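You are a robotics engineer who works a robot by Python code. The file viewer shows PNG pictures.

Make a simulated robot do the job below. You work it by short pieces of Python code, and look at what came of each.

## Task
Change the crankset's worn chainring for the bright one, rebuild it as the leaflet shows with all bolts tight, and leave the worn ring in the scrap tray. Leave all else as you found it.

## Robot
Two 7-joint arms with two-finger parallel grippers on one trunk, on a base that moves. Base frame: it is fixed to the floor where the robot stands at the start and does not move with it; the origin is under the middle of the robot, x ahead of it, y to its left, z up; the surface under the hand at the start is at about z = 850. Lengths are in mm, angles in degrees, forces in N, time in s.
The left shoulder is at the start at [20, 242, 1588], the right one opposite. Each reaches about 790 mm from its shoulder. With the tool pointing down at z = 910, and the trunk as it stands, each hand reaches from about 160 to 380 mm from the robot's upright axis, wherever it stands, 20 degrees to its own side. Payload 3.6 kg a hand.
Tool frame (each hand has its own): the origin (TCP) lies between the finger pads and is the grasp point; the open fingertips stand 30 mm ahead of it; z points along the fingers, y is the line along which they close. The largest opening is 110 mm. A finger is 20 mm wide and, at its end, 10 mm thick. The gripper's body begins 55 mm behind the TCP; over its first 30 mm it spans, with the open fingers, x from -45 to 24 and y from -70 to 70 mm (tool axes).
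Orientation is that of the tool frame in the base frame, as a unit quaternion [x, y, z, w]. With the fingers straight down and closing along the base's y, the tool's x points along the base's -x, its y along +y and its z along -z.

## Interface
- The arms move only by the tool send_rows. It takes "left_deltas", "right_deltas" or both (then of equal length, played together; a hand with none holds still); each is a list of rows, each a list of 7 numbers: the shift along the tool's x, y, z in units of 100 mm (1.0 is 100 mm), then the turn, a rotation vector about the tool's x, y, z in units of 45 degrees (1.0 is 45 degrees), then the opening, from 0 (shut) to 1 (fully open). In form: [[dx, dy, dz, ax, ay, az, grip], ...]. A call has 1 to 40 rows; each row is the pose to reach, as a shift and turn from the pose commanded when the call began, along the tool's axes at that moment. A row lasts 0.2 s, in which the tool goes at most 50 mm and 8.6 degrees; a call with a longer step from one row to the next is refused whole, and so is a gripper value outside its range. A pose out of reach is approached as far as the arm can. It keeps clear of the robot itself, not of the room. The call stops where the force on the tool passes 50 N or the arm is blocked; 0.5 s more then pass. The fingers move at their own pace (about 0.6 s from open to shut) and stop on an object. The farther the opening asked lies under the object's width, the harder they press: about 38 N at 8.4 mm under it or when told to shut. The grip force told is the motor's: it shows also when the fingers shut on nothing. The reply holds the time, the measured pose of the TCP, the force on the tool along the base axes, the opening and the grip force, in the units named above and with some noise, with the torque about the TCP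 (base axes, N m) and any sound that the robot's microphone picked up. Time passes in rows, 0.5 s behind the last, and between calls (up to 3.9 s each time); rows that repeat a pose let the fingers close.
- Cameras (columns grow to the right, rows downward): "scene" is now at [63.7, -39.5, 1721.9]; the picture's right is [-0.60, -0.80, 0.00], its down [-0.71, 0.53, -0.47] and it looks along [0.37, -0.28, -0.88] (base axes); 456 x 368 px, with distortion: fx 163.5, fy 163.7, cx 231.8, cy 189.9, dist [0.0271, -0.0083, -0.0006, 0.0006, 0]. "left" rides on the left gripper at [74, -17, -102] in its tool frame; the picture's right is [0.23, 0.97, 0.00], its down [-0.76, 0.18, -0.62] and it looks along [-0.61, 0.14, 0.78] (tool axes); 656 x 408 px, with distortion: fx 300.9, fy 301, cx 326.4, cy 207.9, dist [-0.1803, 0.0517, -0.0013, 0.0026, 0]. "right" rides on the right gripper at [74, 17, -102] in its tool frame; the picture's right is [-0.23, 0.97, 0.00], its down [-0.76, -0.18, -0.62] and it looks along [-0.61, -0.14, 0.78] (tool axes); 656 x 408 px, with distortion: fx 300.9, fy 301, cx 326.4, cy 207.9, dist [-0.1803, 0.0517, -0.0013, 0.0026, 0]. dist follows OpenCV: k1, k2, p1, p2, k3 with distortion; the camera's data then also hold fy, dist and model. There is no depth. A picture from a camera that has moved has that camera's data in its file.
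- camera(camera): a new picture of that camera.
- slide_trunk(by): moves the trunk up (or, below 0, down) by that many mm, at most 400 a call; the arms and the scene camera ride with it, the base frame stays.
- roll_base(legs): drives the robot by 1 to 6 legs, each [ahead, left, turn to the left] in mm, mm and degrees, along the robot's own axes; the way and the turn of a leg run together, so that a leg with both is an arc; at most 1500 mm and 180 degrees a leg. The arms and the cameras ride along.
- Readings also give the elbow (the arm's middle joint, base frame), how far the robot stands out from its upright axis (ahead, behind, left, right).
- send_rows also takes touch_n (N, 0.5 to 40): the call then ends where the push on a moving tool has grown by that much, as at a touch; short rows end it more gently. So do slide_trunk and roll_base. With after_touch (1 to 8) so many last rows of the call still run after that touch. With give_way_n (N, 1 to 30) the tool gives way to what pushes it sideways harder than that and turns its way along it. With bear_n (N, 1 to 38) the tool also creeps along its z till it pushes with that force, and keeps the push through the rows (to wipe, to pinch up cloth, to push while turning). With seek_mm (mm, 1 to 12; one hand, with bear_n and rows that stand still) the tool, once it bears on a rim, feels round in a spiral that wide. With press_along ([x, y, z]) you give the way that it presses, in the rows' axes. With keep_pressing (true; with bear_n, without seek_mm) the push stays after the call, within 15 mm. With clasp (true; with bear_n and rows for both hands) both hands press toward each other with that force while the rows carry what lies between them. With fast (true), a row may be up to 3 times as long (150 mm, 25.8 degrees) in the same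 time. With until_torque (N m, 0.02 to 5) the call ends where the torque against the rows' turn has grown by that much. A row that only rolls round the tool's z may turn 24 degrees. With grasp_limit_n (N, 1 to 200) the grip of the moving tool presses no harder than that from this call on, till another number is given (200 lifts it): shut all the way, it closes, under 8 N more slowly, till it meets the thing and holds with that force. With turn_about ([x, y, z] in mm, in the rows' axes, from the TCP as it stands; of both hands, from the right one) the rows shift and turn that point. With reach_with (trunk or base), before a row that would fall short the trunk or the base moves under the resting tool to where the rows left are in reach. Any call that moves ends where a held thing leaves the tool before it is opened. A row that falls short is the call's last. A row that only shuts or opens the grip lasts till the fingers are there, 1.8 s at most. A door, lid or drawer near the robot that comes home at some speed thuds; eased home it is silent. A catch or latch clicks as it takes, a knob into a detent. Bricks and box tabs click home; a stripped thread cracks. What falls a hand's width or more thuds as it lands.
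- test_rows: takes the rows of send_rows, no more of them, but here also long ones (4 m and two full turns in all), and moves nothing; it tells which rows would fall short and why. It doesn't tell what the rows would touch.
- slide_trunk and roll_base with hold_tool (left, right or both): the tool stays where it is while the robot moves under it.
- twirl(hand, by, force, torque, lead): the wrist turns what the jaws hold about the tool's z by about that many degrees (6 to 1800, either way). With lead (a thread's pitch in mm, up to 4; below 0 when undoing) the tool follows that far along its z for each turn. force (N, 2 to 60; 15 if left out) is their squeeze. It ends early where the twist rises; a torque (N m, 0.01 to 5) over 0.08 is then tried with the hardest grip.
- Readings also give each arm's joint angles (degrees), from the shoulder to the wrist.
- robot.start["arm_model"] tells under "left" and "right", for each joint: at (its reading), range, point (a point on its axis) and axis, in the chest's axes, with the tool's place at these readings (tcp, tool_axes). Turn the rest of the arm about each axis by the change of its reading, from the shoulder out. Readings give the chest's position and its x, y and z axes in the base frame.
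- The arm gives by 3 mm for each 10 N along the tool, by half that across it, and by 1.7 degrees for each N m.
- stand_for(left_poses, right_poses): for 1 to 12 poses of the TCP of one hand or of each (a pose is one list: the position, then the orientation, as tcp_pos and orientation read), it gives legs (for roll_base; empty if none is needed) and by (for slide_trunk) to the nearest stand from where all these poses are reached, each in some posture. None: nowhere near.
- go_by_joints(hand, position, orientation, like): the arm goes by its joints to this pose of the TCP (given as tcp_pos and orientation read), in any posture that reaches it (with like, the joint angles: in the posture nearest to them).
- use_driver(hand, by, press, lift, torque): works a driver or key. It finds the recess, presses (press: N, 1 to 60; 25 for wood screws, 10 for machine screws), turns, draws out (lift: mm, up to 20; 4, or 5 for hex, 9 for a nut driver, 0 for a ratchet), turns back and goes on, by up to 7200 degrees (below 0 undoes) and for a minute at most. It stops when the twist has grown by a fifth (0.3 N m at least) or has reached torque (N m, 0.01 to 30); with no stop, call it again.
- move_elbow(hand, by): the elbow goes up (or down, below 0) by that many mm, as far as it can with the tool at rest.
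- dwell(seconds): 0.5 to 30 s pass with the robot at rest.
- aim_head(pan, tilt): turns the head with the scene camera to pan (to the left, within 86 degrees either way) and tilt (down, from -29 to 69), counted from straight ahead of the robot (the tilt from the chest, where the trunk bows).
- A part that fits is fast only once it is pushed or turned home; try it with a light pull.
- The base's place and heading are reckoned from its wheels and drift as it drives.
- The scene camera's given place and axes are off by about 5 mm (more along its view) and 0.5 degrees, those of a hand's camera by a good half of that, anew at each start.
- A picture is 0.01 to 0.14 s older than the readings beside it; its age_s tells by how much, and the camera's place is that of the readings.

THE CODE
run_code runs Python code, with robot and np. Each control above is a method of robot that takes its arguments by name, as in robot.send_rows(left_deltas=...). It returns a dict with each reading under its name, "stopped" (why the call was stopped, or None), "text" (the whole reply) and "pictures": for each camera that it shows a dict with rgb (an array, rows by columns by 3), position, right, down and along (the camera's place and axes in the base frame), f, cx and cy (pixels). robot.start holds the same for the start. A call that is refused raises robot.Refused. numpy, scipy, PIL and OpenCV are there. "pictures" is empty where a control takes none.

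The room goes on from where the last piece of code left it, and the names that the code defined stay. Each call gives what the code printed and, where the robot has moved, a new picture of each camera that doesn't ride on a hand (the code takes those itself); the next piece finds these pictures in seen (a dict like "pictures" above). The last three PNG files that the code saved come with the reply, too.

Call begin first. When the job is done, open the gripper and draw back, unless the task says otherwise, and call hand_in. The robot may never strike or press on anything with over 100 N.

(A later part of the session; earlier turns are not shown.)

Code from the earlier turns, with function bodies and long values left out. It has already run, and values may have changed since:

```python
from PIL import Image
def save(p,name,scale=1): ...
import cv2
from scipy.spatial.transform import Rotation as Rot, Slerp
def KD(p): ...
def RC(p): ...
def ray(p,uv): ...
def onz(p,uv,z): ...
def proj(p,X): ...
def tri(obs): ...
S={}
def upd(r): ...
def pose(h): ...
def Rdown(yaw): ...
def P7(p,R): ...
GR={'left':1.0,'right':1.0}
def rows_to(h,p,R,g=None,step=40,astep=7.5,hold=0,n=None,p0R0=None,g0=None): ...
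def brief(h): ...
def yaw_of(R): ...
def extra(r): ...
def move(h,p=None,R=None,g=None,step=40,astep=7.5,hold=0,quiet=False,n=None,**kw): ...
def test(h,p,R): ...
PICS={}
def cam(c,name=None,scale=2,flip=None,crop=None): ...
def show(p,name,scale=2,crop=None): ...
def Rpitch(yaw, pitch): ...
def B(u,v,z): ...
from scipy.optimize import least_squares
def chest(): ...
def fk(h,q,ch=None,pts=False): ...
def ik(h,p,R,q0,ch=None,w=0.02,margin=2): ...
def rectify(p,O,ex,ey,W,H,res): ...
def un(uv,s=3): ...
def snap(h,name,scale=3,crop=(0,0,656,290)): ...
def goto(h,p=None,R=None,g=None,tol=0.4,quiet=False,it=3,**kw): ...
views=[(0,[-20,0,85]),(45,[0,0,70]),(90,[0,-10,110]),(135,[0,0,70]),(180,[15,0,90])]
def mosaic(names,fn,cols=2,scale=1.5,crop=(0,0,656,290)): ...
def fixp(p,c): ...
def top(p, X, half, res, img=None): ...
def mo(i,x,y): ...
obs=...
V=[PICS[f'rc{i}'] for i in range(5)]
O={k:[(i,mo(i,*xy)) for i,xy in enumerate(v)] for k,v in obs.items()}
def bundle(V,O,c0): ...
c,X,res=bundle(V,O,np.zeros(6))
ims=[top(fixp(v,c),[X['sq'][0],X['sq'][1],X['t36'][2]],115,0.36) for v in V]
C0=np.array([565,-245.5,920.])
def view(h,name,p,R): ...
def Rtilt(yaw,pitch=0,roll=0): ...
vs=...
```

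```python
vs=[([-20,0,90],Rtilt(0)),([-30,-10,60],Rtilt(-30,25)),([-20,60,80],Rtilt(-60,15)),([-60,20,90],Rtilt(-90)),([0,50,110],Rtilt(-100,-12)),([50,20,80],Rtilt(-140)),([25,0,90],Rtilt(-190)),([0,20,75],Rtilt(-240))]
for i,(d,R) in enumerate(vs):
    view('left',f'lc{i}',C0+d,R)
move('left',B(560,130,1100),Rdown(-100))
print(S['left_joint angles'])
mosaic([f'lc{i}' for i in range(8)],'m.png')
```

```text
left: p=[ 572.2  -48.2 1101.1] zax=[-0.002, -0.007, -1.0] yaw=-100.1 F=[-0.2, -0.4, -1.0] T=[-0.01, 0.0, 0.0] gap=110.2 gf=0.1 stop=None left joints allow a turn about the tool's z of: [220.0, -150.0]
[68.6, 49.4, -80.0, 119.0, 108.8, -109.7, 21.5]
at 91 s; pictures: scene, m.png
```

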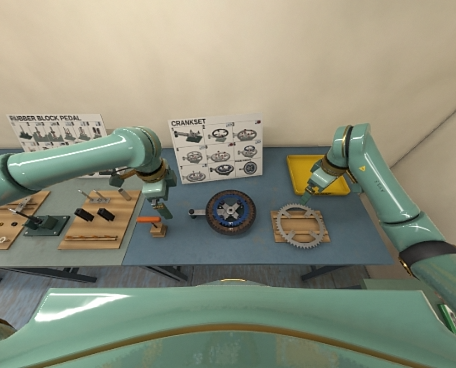

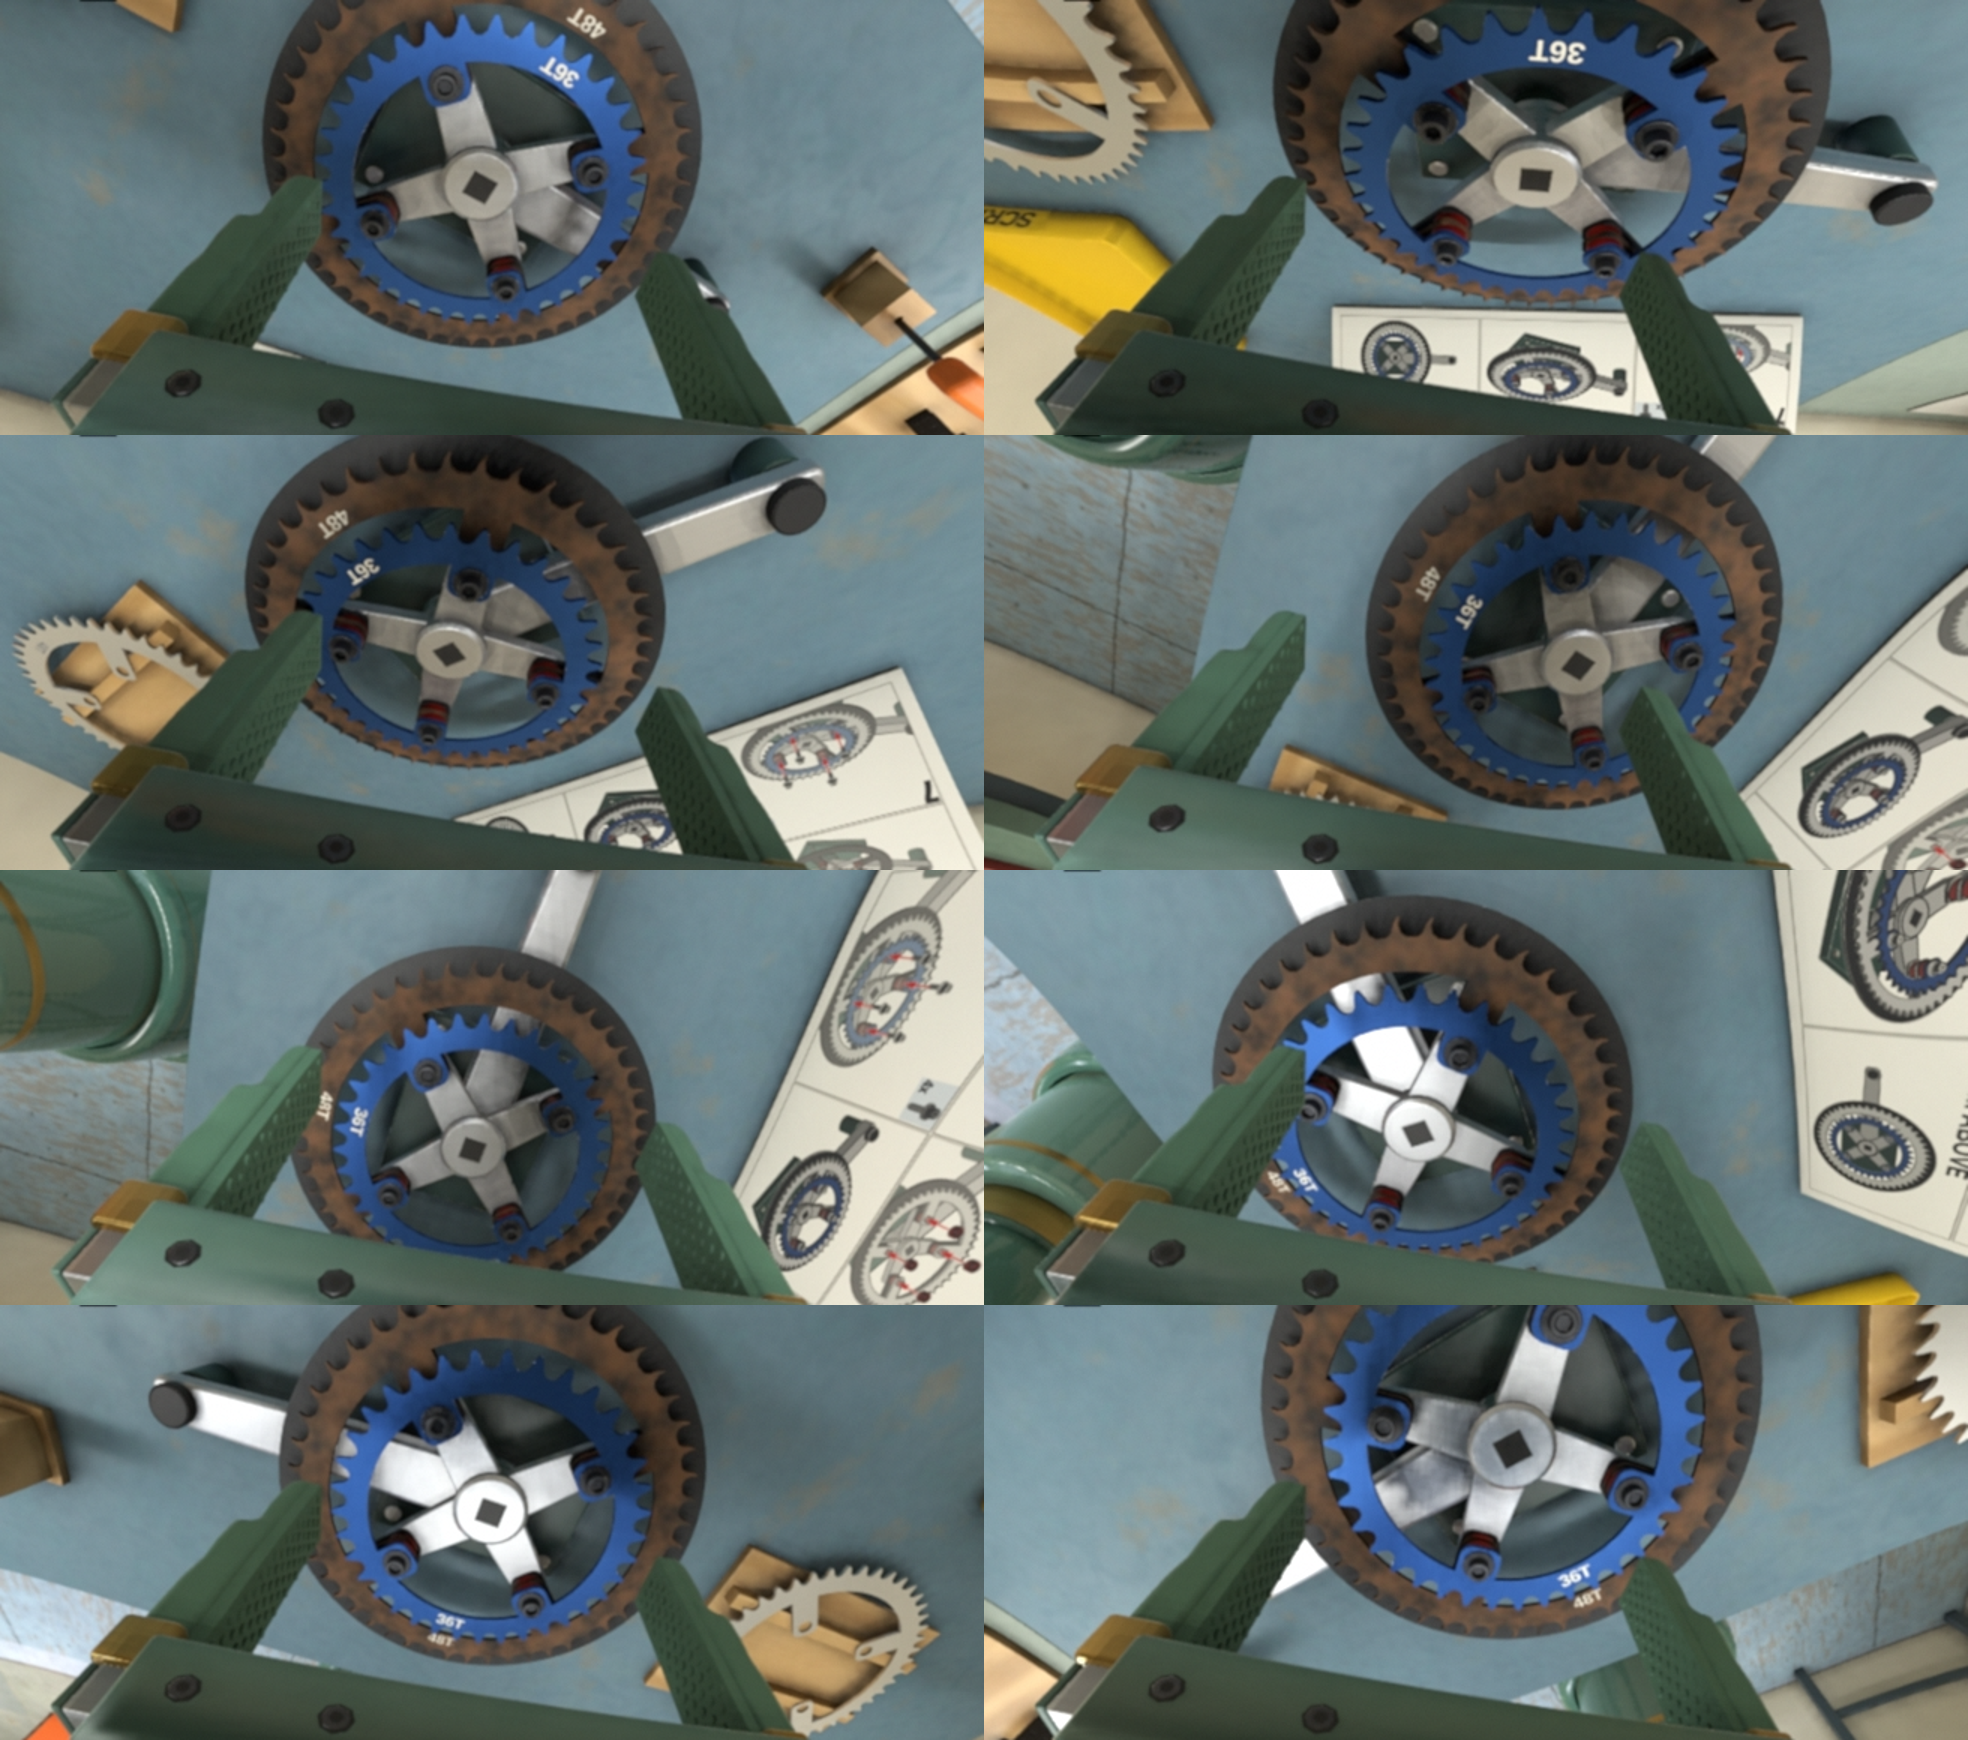

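```python
def blue(p):
    a=p['rgb'].astype(np.float32); return np.clip(((a[...,2]-a[...,1])/(a.sum(2)+20)-0.06)/0.10,0,1).astype(np.float32)
def gray(p): return p['rgb'].astype(np.float32).mean(2)
def redc(p): return p['rgb'][...,0].astype(np.float32)
def fmask(h):
    m=np.ones((408,656),np.float32)
    if h=='right':
        polys=[[(115,290),(150,215),(205,165),(228,165),(240,198),(208,280),(208,408),(115,408)],[(430,118),(462,118),(500,145),(590,235),(656,300),(656,408),(480,408),(478,235),(430,160)],[(115,280),(540,218),(656,300),(656,408),(115,408)]]
    else:
        polys=[[(60,230),(150,140),(195,113),(220,115),(220,155),(170,235),(170,408),(60,408)],[(420,190),(438,164),(458,166),(530,270),(560,408),(450,408)],[(20,260),(105,216),(540,280),(656,408),(0,408)]]
    for q in polys: cv2.fillPoly(m,[np.array(q,np.int32)],0)
    m[:4]=0;m[:,:4]=0;m[:,-4:]=0
    return m
FM={h:fmask(h) for h in ('left','right')}
def shift_of(T,I,ms):
    # T smaller than I by ms px on each side
    r=cv2.matchTemplate(I,T,cv2.TM_CCOEFF_NORMED); y,x=np.unravel_index(r.argmax(),r.shape)
    if y in (0,r.shape[0]-1) or x in (0,r.shape[1]-1): return None,0
    dy=0.5*(r[y-1,x]-r[y+1,x])/(r[y-1,x]-2*r[y,x]+r[y+1,x]); dx=0.5*(r[y,x-1]-r[y,x+1])/(r[y,x-1]-2*r[y,x]+r[y,x+1])
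    return np.array([y+dy-ms,x+dx-ms]),r[y,x]
VV=[('right',PICS[f'rc{i}']) for i in range(11)]+[('left',PICS[f'lc{i}']) for i in range(8)]
F={'sq':(np.array([565.5,-245.5,908.]),gray,10),'t36':(np.array([505.7,-226.3,919.5]),redc,9),'t48':(np.array([486,-220.2,912.5]),redc,8)}
for k in range(12):
    a=np.radians(30*k+13); F[f'b{k}']=(np.array([565.5+70*np.cos(a),-245.5+70*np.sin(a),919.5]),blue,12)
XF={k:v[0].copy() for k,v in F.items()}
CAL={'left':np.zeros(6),'right':np.zeros(6)}
res_=0.25; ms=16
for it in range(4):
    OB={}
    for k,(X0,fn,half) in F.items():
        Ps=[]
        for i,(h,p) in enumerate(VV):
            q=fixp(p,CAL[h])
            if top(q,XF[k],half+1,1,FM[h]).min()<0.5: continue
            Ps.append((i,q,top(q,XF[k],half+ms*res_,res_,fn(p))))
        T=np.mean([(I-I.mean())/I.std() for _,_,I in Ps],0)[ms:-ms,ms:-ms].astype(np.float32)
        OB[k]=[]
        for i,q,I in Ps:
            s,sc=shift_of(T,I,ms)
            if s is None or sc<0.7: continue
            OB[k].append((i,proj(q,XF[k]+np.array([-s[0]*res_,-s[1]*res_,0]))[0]))
    ks=[k for k in OB if len(OB[k])>3]
    def f(x):
        c={'left':x[:6],'right':x[6:12]}; r=[]
        Xs=x[12:].reshape(-1,3)
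        for i,(h,p) in enumerate(VV):
            idx=[(j,uv) for j,k in enumerate(ks) for ii,uv in OB[k] if ii==i]
            if idx: r.append((proj(fixp(p,c[h]),Xs[[j for j,_ in idx]])-np.array([uv for _,uv in idx])).ravel())
        return np.r_[np.concatenate(r),x[:3]/3,x[3:6]/0.3,x[6:9]/3,x[9:12]/0.3]
    s=least_squares(f,np.r_[CAL['left'],CAL['right'],np.ravel([XF[k] for k in ks])],loss='soft_l1',f_scale=0.5)
    CAL={'left':s.x[:6],'right':s.x[6:12]}
    for j,k in enumerate(ks): XF[k]=s.x[12+3*j:15+3*j]
    print(it,CAL,s.fun[:-12].std(),len(s.fun))
for k in ks: print(k,XF[k],len(OB[k]))
for i,(h,p) in enumerate(VV):
    q=fixp(p,CAL[h]); e=[onz(q,uv,XF[k][2])-XF[k] for k in ks for ii,uv in OB[k] if ii==i]
    print(i,h,len(e),np.mean(e,0)[:2],np.std(e,0)[:2])
```

```text
0 {'left': array([-0.29, -0.79,  4.78, -0.11,  0.09,  0.04]), 'right': array([-0.61, -2.43, -0.  , -0.47,  0.32,  0.08])} 0.7238513346069395 378
1 {'left': array([ 0.42, -0.05,  5.15,  0.08, -0.08, -0.01]), 'right': array([-0.55, -3.06, -0.03, -0.6 ,  0.31,  0.08])} 0.7809078715724677 414
2 {'left': array([ 0.39,  0.04,  5.14,  0.1 , -0.07, -0.02]), 'right': array([-0.55, -3.09, -0.02, -0.61,  0.31,  0.08])} 0.7818851817342614 412
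3 {'left': array([ 0.42,  0.08,  5.14,  0.11, -0.08, -0.03]), 'right': array([-0.58, -2.92,  0.05, -0.57,  0.32,  0.08])} 0.7823089622349636 414
sq [ 565.43 -245.27  906.45] 19
t36 [ 505.35 -226.07  917.64] 17
t48 [ 485.32 -219.91  910.6 ] 12
b0 [ 634.75 -229.46  916.89] 14
b1 [ 617.82 -196.9   916.86] 13
b2 [ 586.29 -177.92  916.5 ] 12
b3 [ 550.79 -177.91  916.1 ] 9
b4 [ 517.52 -193.39  916.46] 14
b5 [ 498.03 -224.33  917.02] 14
b6 [ 497.04 -260.71  915.99] 9
b7 [ 514.18 -292.68  916.48] 13
b8 [ 545.75 -312.21  916.21] 13
b9 [ 581.6  -314.8   915.95] 15
b10 [ 614.68 -296.24  916.3 ] 13
b11 [ 633.55 -265.41  916.5 ] 14
0 right 13 [0.54 0.64] [0.16 0.38]
1 right 9 [0.17 0.53] [0.25 0.18]
2 right 12 [ 0.22 -0.45] [0.28 0.23]
3 right 9 [ 0.46 -0.46] [0.14 0.16]
4 right 11 [ 0.17 -0.03] [0.18 0.14]
5 right 7 [ 0.96 -0.22] [0.88 0.67]
6 right 10 [0.28 0.05] [0.34 0.31]
7 right 10 [0.14 0.4 ] [0.33 0.33]
8 right 11 [-0.92 -0.38] [0.62 0.41]
9 right 11 [ 1.09 -0.01] [0.64 0.32]
10 right 12 [-0.09  0.14] [0.2  0.21]
11 left 12 [-1.66 -0.22] [0.55 0.35]
12 left 10 [-0.39 -0.28] [0.3  0.38]
13 left 13 [0.25 0.22] [0.22 0.22]
14 left 13 [-0.18 -0.04] [0.23 0.19]
15 left 9 [-0.61  0.19] [0.17 0.16]
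16 left 8 [-0.64 -1.39] [0.4  0.24]
17 left 12 [-0.66 -0.03] [0.27 0.19]
18 left 9 [-0.21 -0.03] [0.19 0.22]
at 91 s; pictures: none, as the robot has not moved
```

```python
def view(h,name,p=None,R=None,hold=2):
    if p is not None or R is not None:
        r=move(h,p,R,hold=hold,quiet=True)
        if 'out of reach' in r['text']: print(name,extra(r))
    q0=cam(h); q=fixp(q0,CAL[h]); q['raw']=q0; q['tcp']=pose(h); q['h']=h; PICS[name]=q; return q
K0=np.array([606,75,1000.])
view('left','k0',K0+[-30,0,80],Rtilt(-18))
view('left','k1',K0+[0,30,80],Rtilt(-100))
view('left','k2',K0+[-70,0,30],Rtilt(-18,30))
mosaic(['k0','k1','k2'],'m.png',cols=2,scale=1.5)
```

```text
at 99 s; pictures: scene, m.png
```

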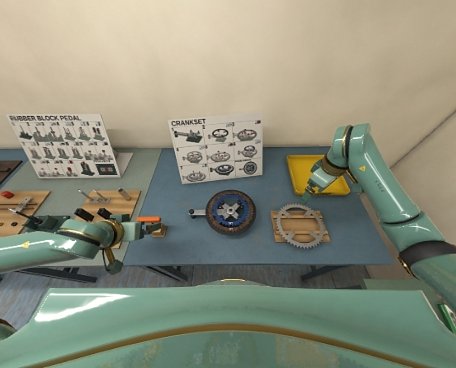

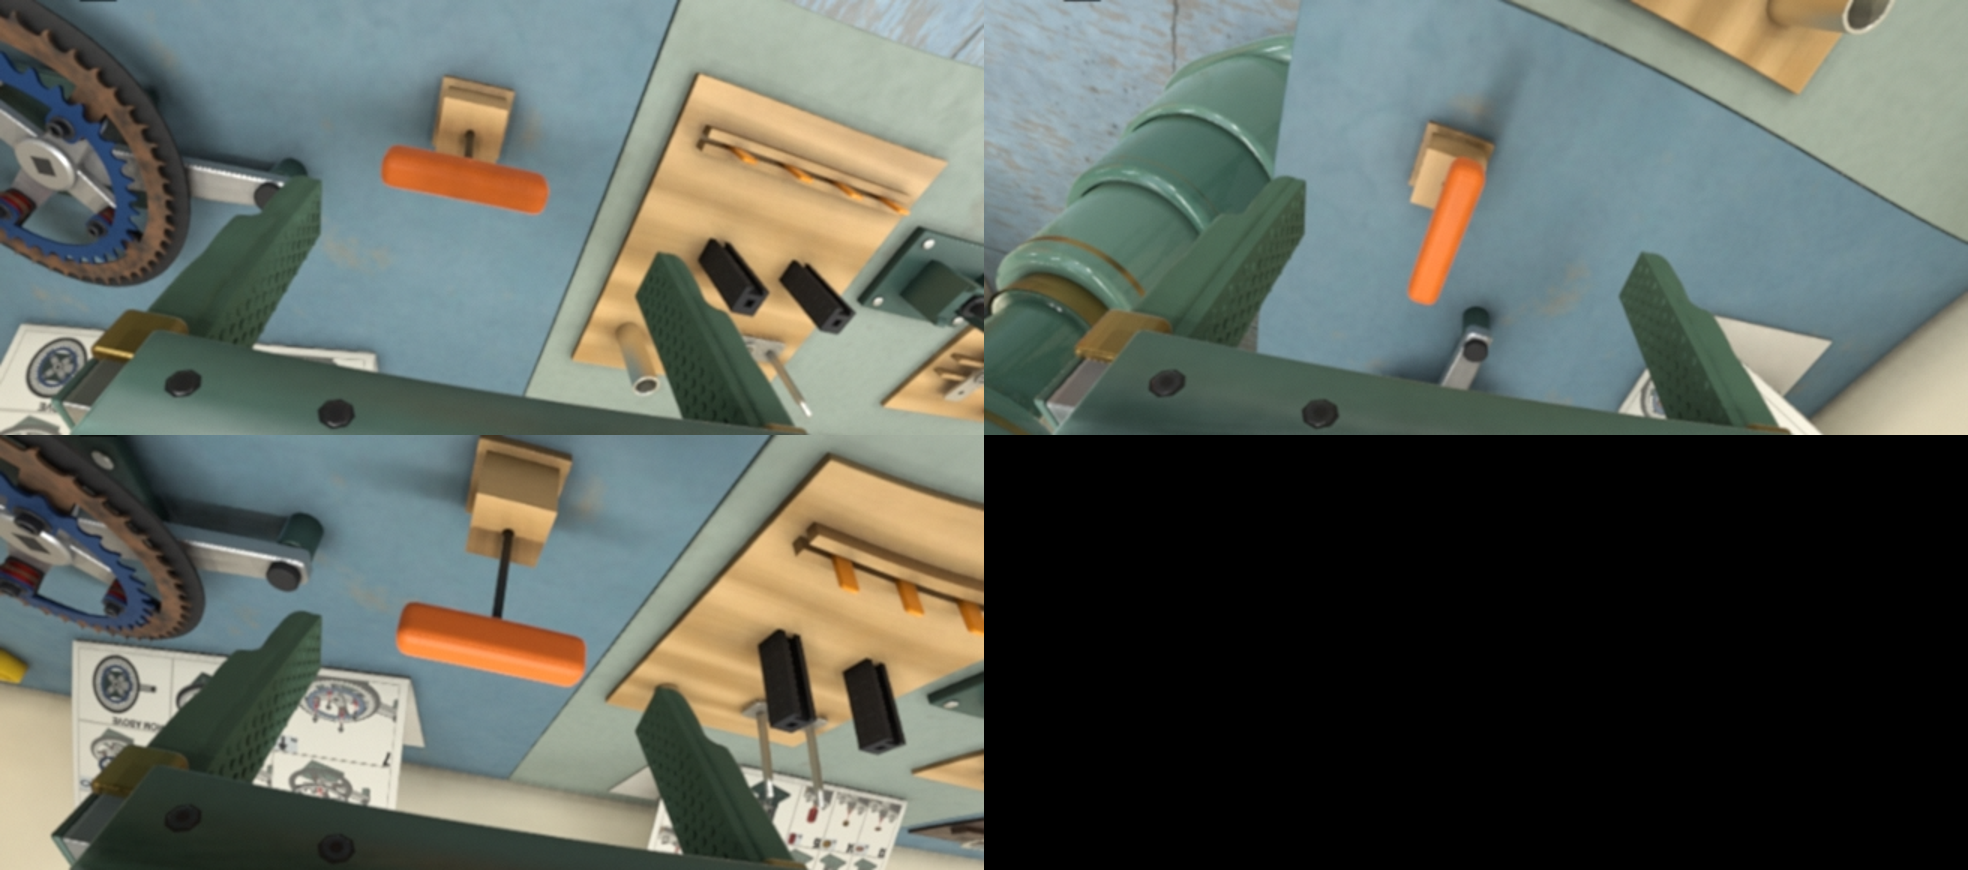

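```python
from scipy import ndimage as ndi
def undist(p,uv):
    K,D=KD(p)
    return cv2.undistortPointsIter(np.array(uv,float).reshape(-1,1,2),K,D,None,None,(cv2.TERM_CRITERIA_COUNT|cv2.TERM_CRITERIA_EPS,100,1e-9))[:,0]
def blob(p,score,thr,seed,up=4):
    s=cv2.resize(score.astype(np.float32),None,fx=up,fy=up,interpolation=cv2.INTER_CUBIC)>thr
    lab,n=ndi.label(s); l=lab[int(seed[1]*up),int(seed[0]*up)]
    assert l>0
    cs,_=cv2.findContours((lab==l).astype(np.uint8),cv2.RETR_EXTERNAL,cv2.CHAIN_APPROX_NONE)
    return (max(cs,key=len)[:,0]+0.5)/up-0.5
def planes(p,cont,N=36):
    n=undist(p,cont); out=[]
    for a in np.arange(N)*2*np.pi/N:
        d=np.array([np.cos(a),np.sin(a)]); m=(n@d).max()
        v=RC(p).T@np.array([d[0],d[1],-m]); v/=np.linalg.norm(v); out.append(np.r_[v,v@p['position']])
    return np.array(out)
def orange(p):
    a=p['rgb'].astype(np.float32); return (a[...,0]-a[...,1])
PL=[]
for n,seed in (('k0',(465/1.5,180/1.5)),('k1',((1447-984)/1.5,230/1.5)),('k2',(490/1.5,(645-435)/1.5))):
    p=PICS[n]; PL.append(planes(p,blob(p,orange(p),55,seed)))
PL=np.vstack(PL)
def f(x):
    A=Rot.from_euler('z',x[3],degrees=True).as_matrix()
    return PL[:,:3]@x[:3]+np.abs(PL[:,:3]@A)@(x[4:7]/2-x[7])+x[7]-PL[:,3]
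s=least_squares(f,[606,75,980,-18,18,80,18,5]); print(s.x,s.fun.std())
KEY=s.x.copy()
print('hole',tri([(PICS['k0'],(469/1.5,134/1.5)),(PICS['k2'],(508/1.5,(535-435)/1.5))]))
print('base corner',tri([(PICS['k0'],(443/1.5,76/1.5)),(PICS['k2'],(481/1.5,(438-435)/1.5))]))
print('base corner',tri([(PICS['k0'],(515/1.5,89/1.5)),(PICS['k2'],(572/1.5,(455-435)/1.5)),(PICS['k1'],((1429-984)/1.5,123/1.5))]))
```

```text
[589.88  62.22 965.91 -17.19  17.4   83.58  20.85   6.14] 0.3962404977954209
hole (array([586.08,  62.42, 900.41]), [0.16061369612925222, 0.1975680214207344])
base corner (array([556.3 ,  46.82, 861.21]), [0.0006469606160603546, 0.000853783946055576])
base corner (array([571.21,  92.48, 855.39]), [2.019515779622787, 0.8134675809644195, 2.323790745340644])
at 99 s; pictures: none, as the robot has not moved
```

```python
Kc=KEY[:3].copy()
move('left',Kc+[0,0,110],Rtilt(-60))
view('left','k3',Kc+[20,55,75],Rtilt(-107.2,22))
view('left','k4',Kc+[0,0,60],Rtilt(-107.2))
def overlay(name,pts,scale=3,crop=(0,0,656,290),fn=None,lines=()):
    p=PICS[name]
    im=np.array(Image.fromarray(p['rgb']).crop(crop).resize((int((crop[2]-crop[0])*scale),int((crop[3]-crop[1])*scale)),Image.BICUBIC))
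    T=lambda X:((proj(p,X)-crop[:2]+0.5)*scale-0.5)
    if len(pts):
        for u,v in T(pts): cv2.circle(im,(int(round(u)),int(round(v))),2,(0,255,0),-1)
    for L in lines: cv2.polylines(im,[np.round(T(L)*8).astype(np.int32)],False,(255,255,0),1,cv2.LINE_AA,3)
    if fn: Image.fromarray(im).save(fn)
    return im
L=[np.array([Kc+[0,0,-z] for z in np.linspace(0,66,10)])]
Image.fromarray(np.hstack([overlay(n,[],3,(230,0,440,290),lines=L) for n in ('k2','k3','k4')])).save('m.png')
```

```text
left: p=[ 590.3   62.1 1075.4] zax=[-0.001, -0.002, -1.0] yaw=-60.3 F=[-0.7, 0.0, 0.0] T=[0.02, 0.01, 0.0] gap=110.2 gf=0.0 stop=None left joints allow a turn about the tool's z of: [210.0, -130.0]
at 104 s; pictures: scene, m.png
```

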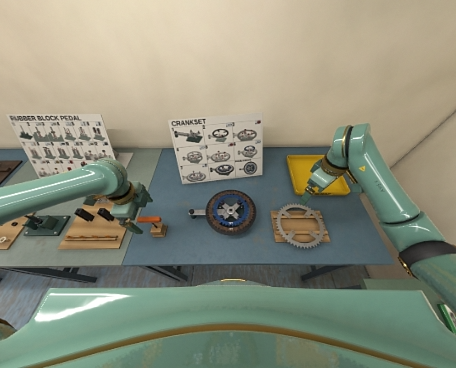

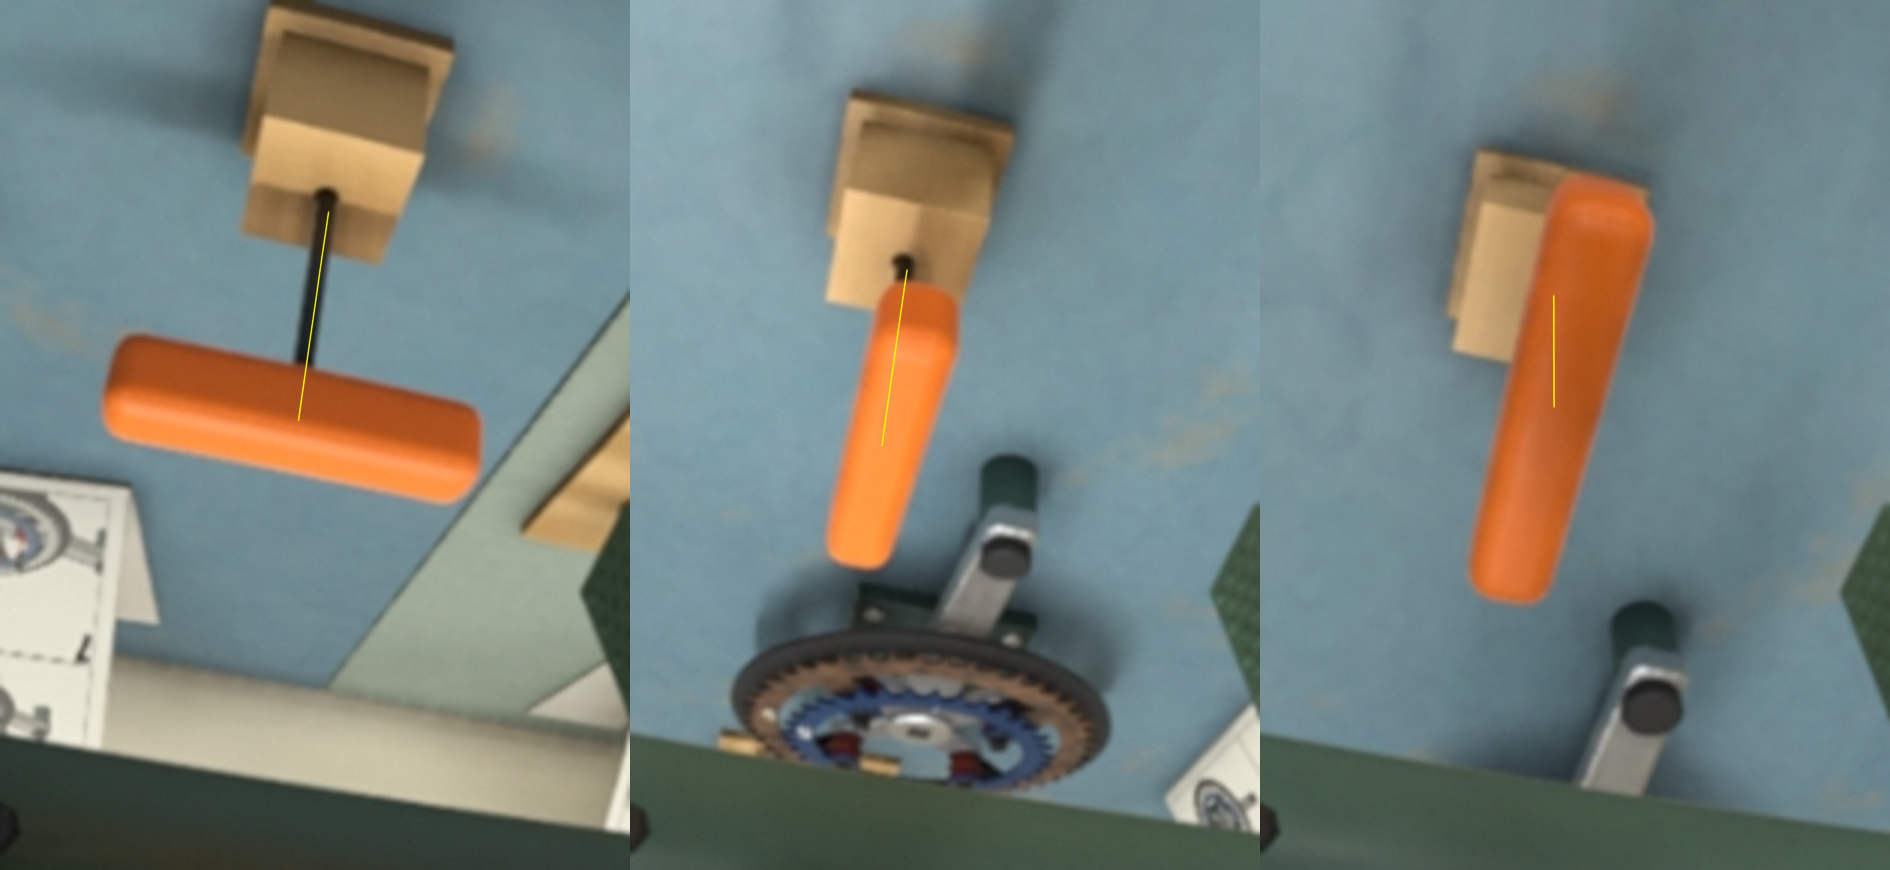

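```python
HOLE,e=tri([(PICS['k2'],np.array([326,200])/3+[230-.33,-.33]),(PICS['k3'],np.array([273,266])/3+[230-.33,-.33])]); print(HOLE,e)
move('left',Kc+[0,0,100])
move('left',B(490,110,1040),Rtilt(-60),g=0)
move('left',B(490,110,900),hold=1)
r=move('left',B(490,110,870),step=2,touch_n=3); print(r['text'])
view('left','lt')
move('left',B(490,110,1050))
move('right',B(480,-190,1050),Rtilt(30),g=0)
move('right',B(480,-190,900),hold=1)
r=move('right',B(480,-190,870),step=2,touch_n=3)
view('right','rt')
move('right',B(480,-190,1000))
mosaic(['lt','rt'],'m.png',scale=3,crop=(170,0,490,290))
```

```text
[588.51  61.45 897.34] [0.11792298023356942, 0.1070909558143137]
left: p=[ 589.    63.5 1065.5] zax=[0.003, -0.0, -1.0] yaw=-107.2 F=[0.7, 0.6, 0.9] T=[0.03, -0.04, 0.01] gap=110.2 gf=0.1 stop=None left joints allow a turn about the tool's z of: [160.0, -180.0]
left: p=[ 498.8  -49.4 1039.9] zax=[-0.003, 0.006, -1.0] yaw=-60.0 F=[-0.8, -0.4, -0.2] T=[0.03, 0.0, 0.0] gap=0.0 gf=29.5 stop=None left joints allow a turn about the tool's z of: [240.0, -100.0]
left: p=[503.5 -44.7 899.1] zax=[-0.005, 0.003, -1.0] yaw=-60.1 F=[0.1, -0.3, -0.5] T=[0.0, -0.02, -0.02] gap=0.0 gf=29.3 stop=None left joints allow a turn about the tool's z of: [240.0, -120.0]
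left: p=[500.  -45.7 880.1] zax=[-0.004, 0.005, -1.0] yaw=-60.1 F=[-0.4, 0.4, 1.6] T=[-0.03, 0.01, 0.0] gap=0.0 gf=29.3 stop=stopped in row 12 (left hand): the force on the tool changed by as much as was asked; the commanded pose now lies on the row's line, as far along as the tool got left joints allow a turn about the tool's z of: [240.0, -160.0] | stopped in row 12 (left hand): the force on the tool changed by as much as was asked; the commanded pose now lies on the row's line, as far along as the tool got
clock: 111.4
left_tcp_pos: [500.0, -45.7, 880.1]
left_orientation: [0.501, 0.866, 0.001, -0.003]
left_wrist_force: [-0.4, 0.4, 1.6]
left_torque: [-0.03, 0.01, 0.0]
left_finger_gap: 0.0
left_grasp_force: 29.3
left_joint angles: [43.0, 40.7, -90.0, 103.4, 68.8, -83.1, 52.9]
left_elbow: [478.4, 218.9, 1187.1]
right_tcp_pos: [462.3, -514.2, 1078.6]
right_orientation: [-0.173, 0.985, -0.004, 0.002]
right_wrist_force: [0.1, 0.5, -0.2]
right_torque: [0.01, -0.03, -0.01]
right_finger_gap: 110.0
right_grasp_force: 0.0
right_joint angles: [29.4, 33.5, -23.7, 108.5, 155.2, 158.9, 105.8]
right_elbow: [198.3, -565.0, 1157.3]
left joints allow a turn about the tool's z of: [240.0, -160.0]
trunk travel left (down, up): [-495.0, 268.0]
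robot x, y, heading: [153.4, -123.3, -17.7]
stands out: [469.0, 320.0, 486.0, 480.0]
chest position: [165.5, -128.6, 1381.8]
chest axes: [[0.9505, -0.3092, -0.0296], [0.3094, 0.9509, 0.0], [0.0281, -0.0092, 0.9996]]
head pan, tilt: [0.0, 54.9]
stopped in row 12 (left hand): the force on the tool changed by as much as was asked; the commanded pose now lies on the row's line, as far along as the tool got
left: p=[ 497.5  -48.6 1051.6] zax=[-0.001, 0.003, -1.0] yaw=-60.3 F=[-0.2, -0.4, 0.6] T=[-0.02, -0.04, 0.03] gap=0.0 gf=29.7 stop=None left joints allow a turn about the tool's z of: [240.0, -100.0]
right: p=[ 398.7 -329.6 1052.4] zax=[-0.0, -0.006, -1.0] yaw=29.9 F=[-0.3, 0.3, -0.9] T=[0.0, 0.03, 0.0] gap=0.0 gf=29.8 stop=None right joints allow a turn about the tool's z of: [40.0, -310.0]
right: p=[ 397.7 -325.3  898. ] zax=[-0.006, 0.0, -1.0] yaw=30.1 F=[0.0, 0.1, -0.5] T=[0.01, 0.0, 0.0] gap=0.0 gf=29.7 stop=None right joints allow a turn about the tool's z of: [40.0, -310.0]
right: p=[ 397.6 -330.   879.1] zax=[0.001, -0.002, -1.0] yaw=30.1 F=[-0.9, -0.2, 1.0] T=[-0.01, -0.02, -0.01] gap=0.0 gf=29.5 stop=stopped in row 12 (right hand): the force on the tool changed by as much as was asked; the commanded pose now lies on the row's line, as far along as the tool got right joints allow a turn about the tool's z of: [40.0, -310.0] | stopped in row 12 (right hand): the force on the tool changed by as much as was asked; the commanded pose now lies on the row's line, as far along as the tool got
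right: p=[ 398.4 -332.5  997.4] zax=[-0.001, -0.004, -1.0] yaw=30.1 F=[0.3, 0.4, 0.4] T=[-0.01, 0.02, 0.0] gap=0.0 gf=29.7 stop=None right joints allow a turn about the tool's z of: [70.0, -310.0]
at 119 s; pictures: scene, m.png
```

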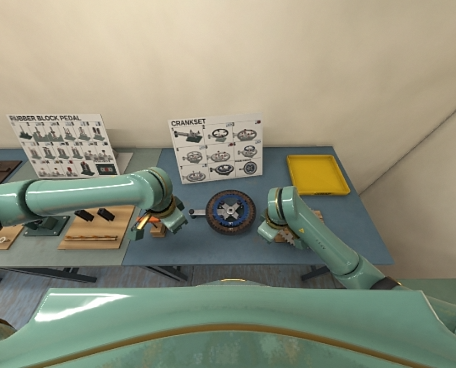

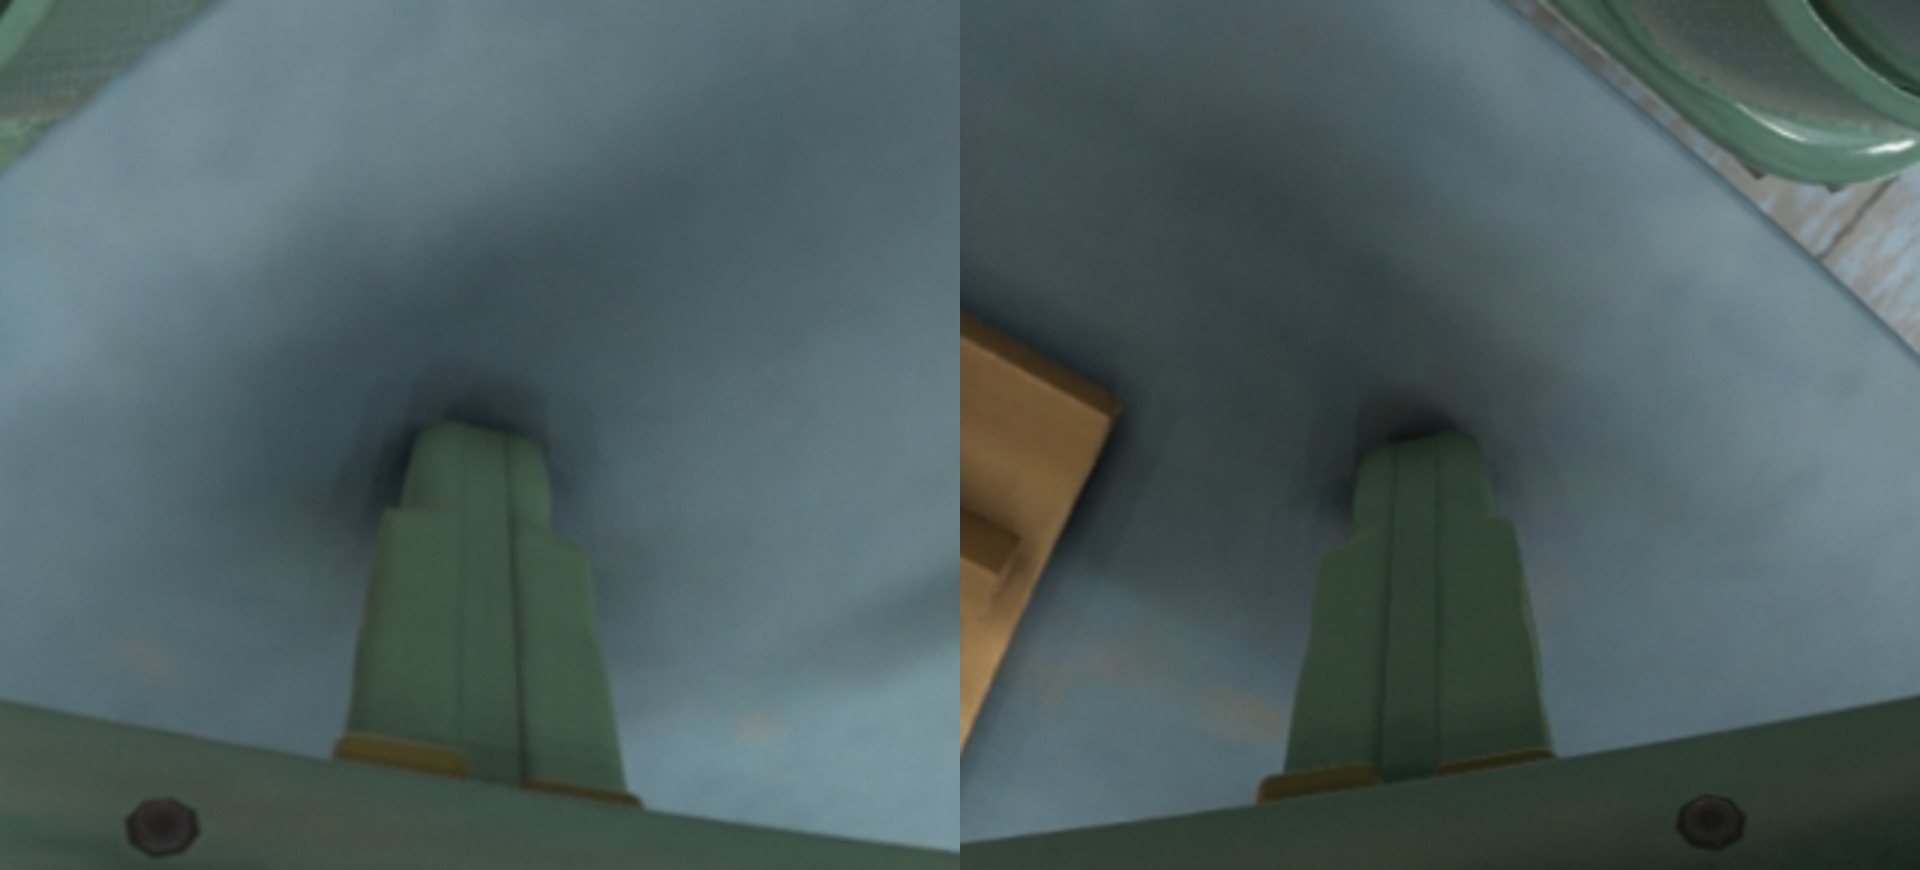

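```python
h='right'
move(h,B(520,-200,1020),Rtilt(30),g=0.3,hold=2)
upd(robot.dwell(seconds=1)); p0,R0=pose(h); pc=p0.copy()
def rel(d,n,hold):
    global pc
    dd=R0.inv().apply(d)
    rows=[list(dd*i/n/100)+[0,0,0,0.3] for i in range(1,n+1)]; rows+=[rows[-1]]*hold
    upd(robot.send_rows(right_deltas=[[float(x) for x in r] for r in rows])); pc=pc+d
    e1=pose(h)[0]-pc; t=S['clock']; a1=(pose(h)[1]*R0.inv()).as_rotvec(degrees=True)
    upd(robot.dwell(seconds=0.6)); e2=pose(h)[0]-pc
    print(d,n,hold,e1,e2,a1,round(S['clock']-t,2),S['chest position'])
rel(np.array([0,0,-60.]),2,0); rel(np.array([0,0,60.]),2,0); rel(np.array([0,0,-60.]),8,0); rel(np.array([0,0,60.]),8,0)
for d in ([1,0,0],[1,0,0],[-1,0,0],[-1,0,0],[-1,0,0],[0,1,0],[0,1,0],[0,-1,0],[0,-1,0],[0,0,-1],[0,0,-1],[0,0,1]):
    rel(np.array(d,float),1,1)
```

```text
right: p=[ 433.7 -348.7 1023.1] zax=[-0.001, 0.004, -1.0] yaw=30.3 F=[-0.3, 0.1, -0.4] T=[0.01, 0.01, 0.01] gap=32.9 gf=0.1 stop=None right joints allow a turn about the tool's z of: [60.0, -300.0]
[  0.   0. -60.] 2 0 [-3.4  1.9 -1.4] [-4.4  1.8  0.1] [0.11 0.03 0.  ] 0.6 [165.3, -128.1, 1381.9]
[ 0.  0. 60.] 2 0 [-2.5  0.3 -1. ] [-2.4  0.4 -0.8] [-0.16 -0.28 -0.11] 0.6 [165.3, -128.0, 1381.9]
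[  0.   0. -60.] 8 0 [-0.3  2.9  0.2] [-0.1  2.8 -0.2] [-0.    0.   -0.25] 0.6 [165.3, -128.1, 1382.1]
[ 0.  0. 60.] 8 0 [-3.5  3.1 -0.9] [-3.2  3.  -0.5] [-0.08 -0.14 -0.25] 0.6 [165.3, -128.1, 1382.1]
[1. 0. 0.] 1 1 [-3.   2.6  0.5] [-2.9  2.7  0.5] [-0.    0.   -0.25] 0.6 [165.3, -128.1, 1382.1]
[1. 0. 0.] 1 1 [-2.6  2.1 -0.3] [-2.5  2.1 -0.3] [-0.    0.   -0.25] 0.6 [165.3, -128.1, 1382.1]
[-1.  0.  0.] 1 1 [-1.8  2.1 -1.3] [-1.7  2.1 -1.3] [-0.    0.   -0.25] 0.6 [165.3, -128.1, 1382.1]
[-1.  0.  0.] 1 1 [-0.7  2.1 -1.3] [-0.7  2.1 -1.3] [-0.    0.   -0.25] 0.6 [165.3, -128.1, 1382.1]
[-1.  0.  0.] 1 1 [ 0.3  2.1 -1.3] [ 0.3  2.1 -1.3] [-0.    0.   -0.25] 0.6 [165.3, -128.1, 1382.1]
[0. 1. 0.] 1 1 [ 0.6  1.6 -1.8] [ 0.6  1.6 -1.8] [-0.08 -0.14 -0.25] 0.6 [165.3, -128.1, 1382.1]
[0. 1. 0.] 1 1 [-1.   3.4  0.4] [-0.9  3.4  0.4] [-0.08 -0.14 -0.25] 0.6 [165.3, -128.0, 1382.1]
[ 0. -1.  0.] 1 1 [-0.9  3.7  0.3] [-0.9  3.6  0.3] [ 0.03 -0.11 -0.25] 0.6 [165.3, -128.1, 1382.1]
[ 0. -1.  0.] 1 1 [-1.5  3.2 -0.3] [-1.4  3.3 -0.3] [-0.    0.   -0.25] 0.6 [165.3, -128.1, 1382.1]
[ 0.  0. -1.] 1 1 [-1.8  2.7 -0.5] [-1.8  2.7 -0.3] [-0.    0.   -0.25] 0.6 [165.3, -128.0, 1382.1]
[ 0.  0. -1.] 1 1 [-1.4  2.5  0.3] [-1.5  2.7  0.3] [-0.08 -0.14 -0.25] 0.6 [165.3, -128.1, 1382.1]
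[0. 0. 1.] 1 1 [-1.5  2.6 -0.7] [-1.5  2.6 -0.7] [-0.    0.   -0.25] 0.6 [165.3, -128.1, 1382.1]
at 143 s; pictures: scene
```

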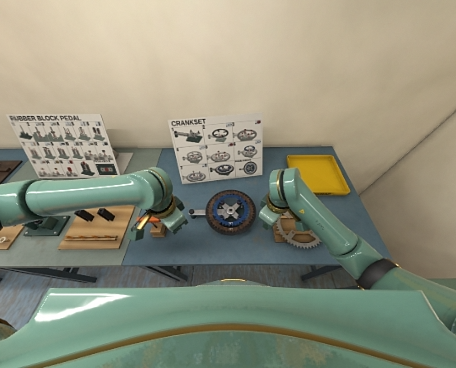

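```python
def nudge(h,d,rv=(0,0,0),g=None,n=1,hold=1,**kw):
    # shift d (base axes, mm) and turn rv (base axes, deg) from the commanded pose
    p0,R0=pose(h)
    if g is not None: GR[h]=g
    dd=R0.inv().apply(np.array(d,float)); rr=R0.inv().apply(np.array(rv,float))
    rows=[list(dd*i/n/100)+list(rr*i/n/45)+[GR[h]] for i in range(1,n+1)]; rows+=[rows[-1]]*hold
    return upd(robot.send_rows(**{h+'_deltas':[[float(x) for x in r] for r in rows]},**kw))
def fine(h,p,R,tol=0.45,atol=0.3,it=8,w=(1,1,1),off=(0,0,0),quiet=False):
    # servo the tool point 'off' to p
    p=np.array(p,float); off=np.array(off,float)
    for i in range(it+1):
        p1,R1=pose(h); e=(p-p1-R1.apply(off)); rv=(R*R1.inv()).as_rotvec(degrees=True)
        if (np.linalg.norm(e*w)<tol and np.linalg.norm(rv)<atol) or i==it: break
        k=1.0 if np.linalg.norm(e)>3 else 0.6
        kr=0.6 if np.linalg.norm(rv)>0.2 else 0
        drv=rv*kr
        r=nudge(h,e*k-np.cross(np.radians(drv),R1.apply(off)),drv)
        if r['stopped']: print('STOP',extra(r)); break
    if not quiet: print(f'fine {i} its e={e} rv={rv}')
    return e
def go(h,p,R=None,g=None,off=(0,0,0),tol=0.45,quiet=False,w=(1,1,1),**kw):
    R=pose(h)[1] if R is None else R
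    r=move(h,np.array(p,float)-R.apply(off),R,g,hold=1,quiet=True,**kw)
    if 'out of reach' in r['text']: print(extra(r)); return r
    if not r['stopped']: fine(h,p,R,tol=tol,off=off,quiet=quiet,w=w)
    return r
move('right',B(560,-330,1050),Rtilt(30),g=1)
move('left',Kc+[0,0,90],Rtilt(-107.2),g=0.45)
go('left',Kc+[0,0,40],Rtilt(-107.2))
view('left','k5')
go('left',Kc+[0,0,0],Rtilt(-107.2),step=10)
view('left','k6')
def keybox(c,yaw):
    A=Rot.from_euler('z',yaw,degrees=True).as_matrix()
    return [np.array([c+A@np.array([sx*8.7,y,0]) for y in np.linspace(-42,42,9)]) for sx in (-1,0,1)]
Image.fromarray(np.hstack([overlay(n,[],3,(170,0,490,290),lines=keybox(Kc,-17.2)) for n in ('k5','k6')])).save('m.png')
```

```text
right: p=[ 430.9 -484.2 1048.9] zax=[0.0, 0.006, -1.0] yaw=30.0 F=[0.2, 0.1, -0.3] T=[-0.01, 0.0, 0.01] gap=110.1 gf=0.1 stop=None right joints allow a turn about the tool's z of: [80.0, -280.0]
left: p=[ 587.3   63.7 1056.4] zax=[-0.002, -0.004, -1.0] yaw=-107.0 F=[0.1, -0.1, -1.2] T=[0.01, 0.0, 0.04] gap=49.7 gf=0.1 stop=None left joints allow a turn about the tool's z of: [160.0, -180.0]
fine 8 its e=[0.28 0.72 0.01] rv=[ 0.    0.   -0.05]
fine 8 its e=[ 0.78 -0.38 -0.09] rv=[ 0.09  0.07 -0.05]
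at 158 s; pictures: scene, m.png
```

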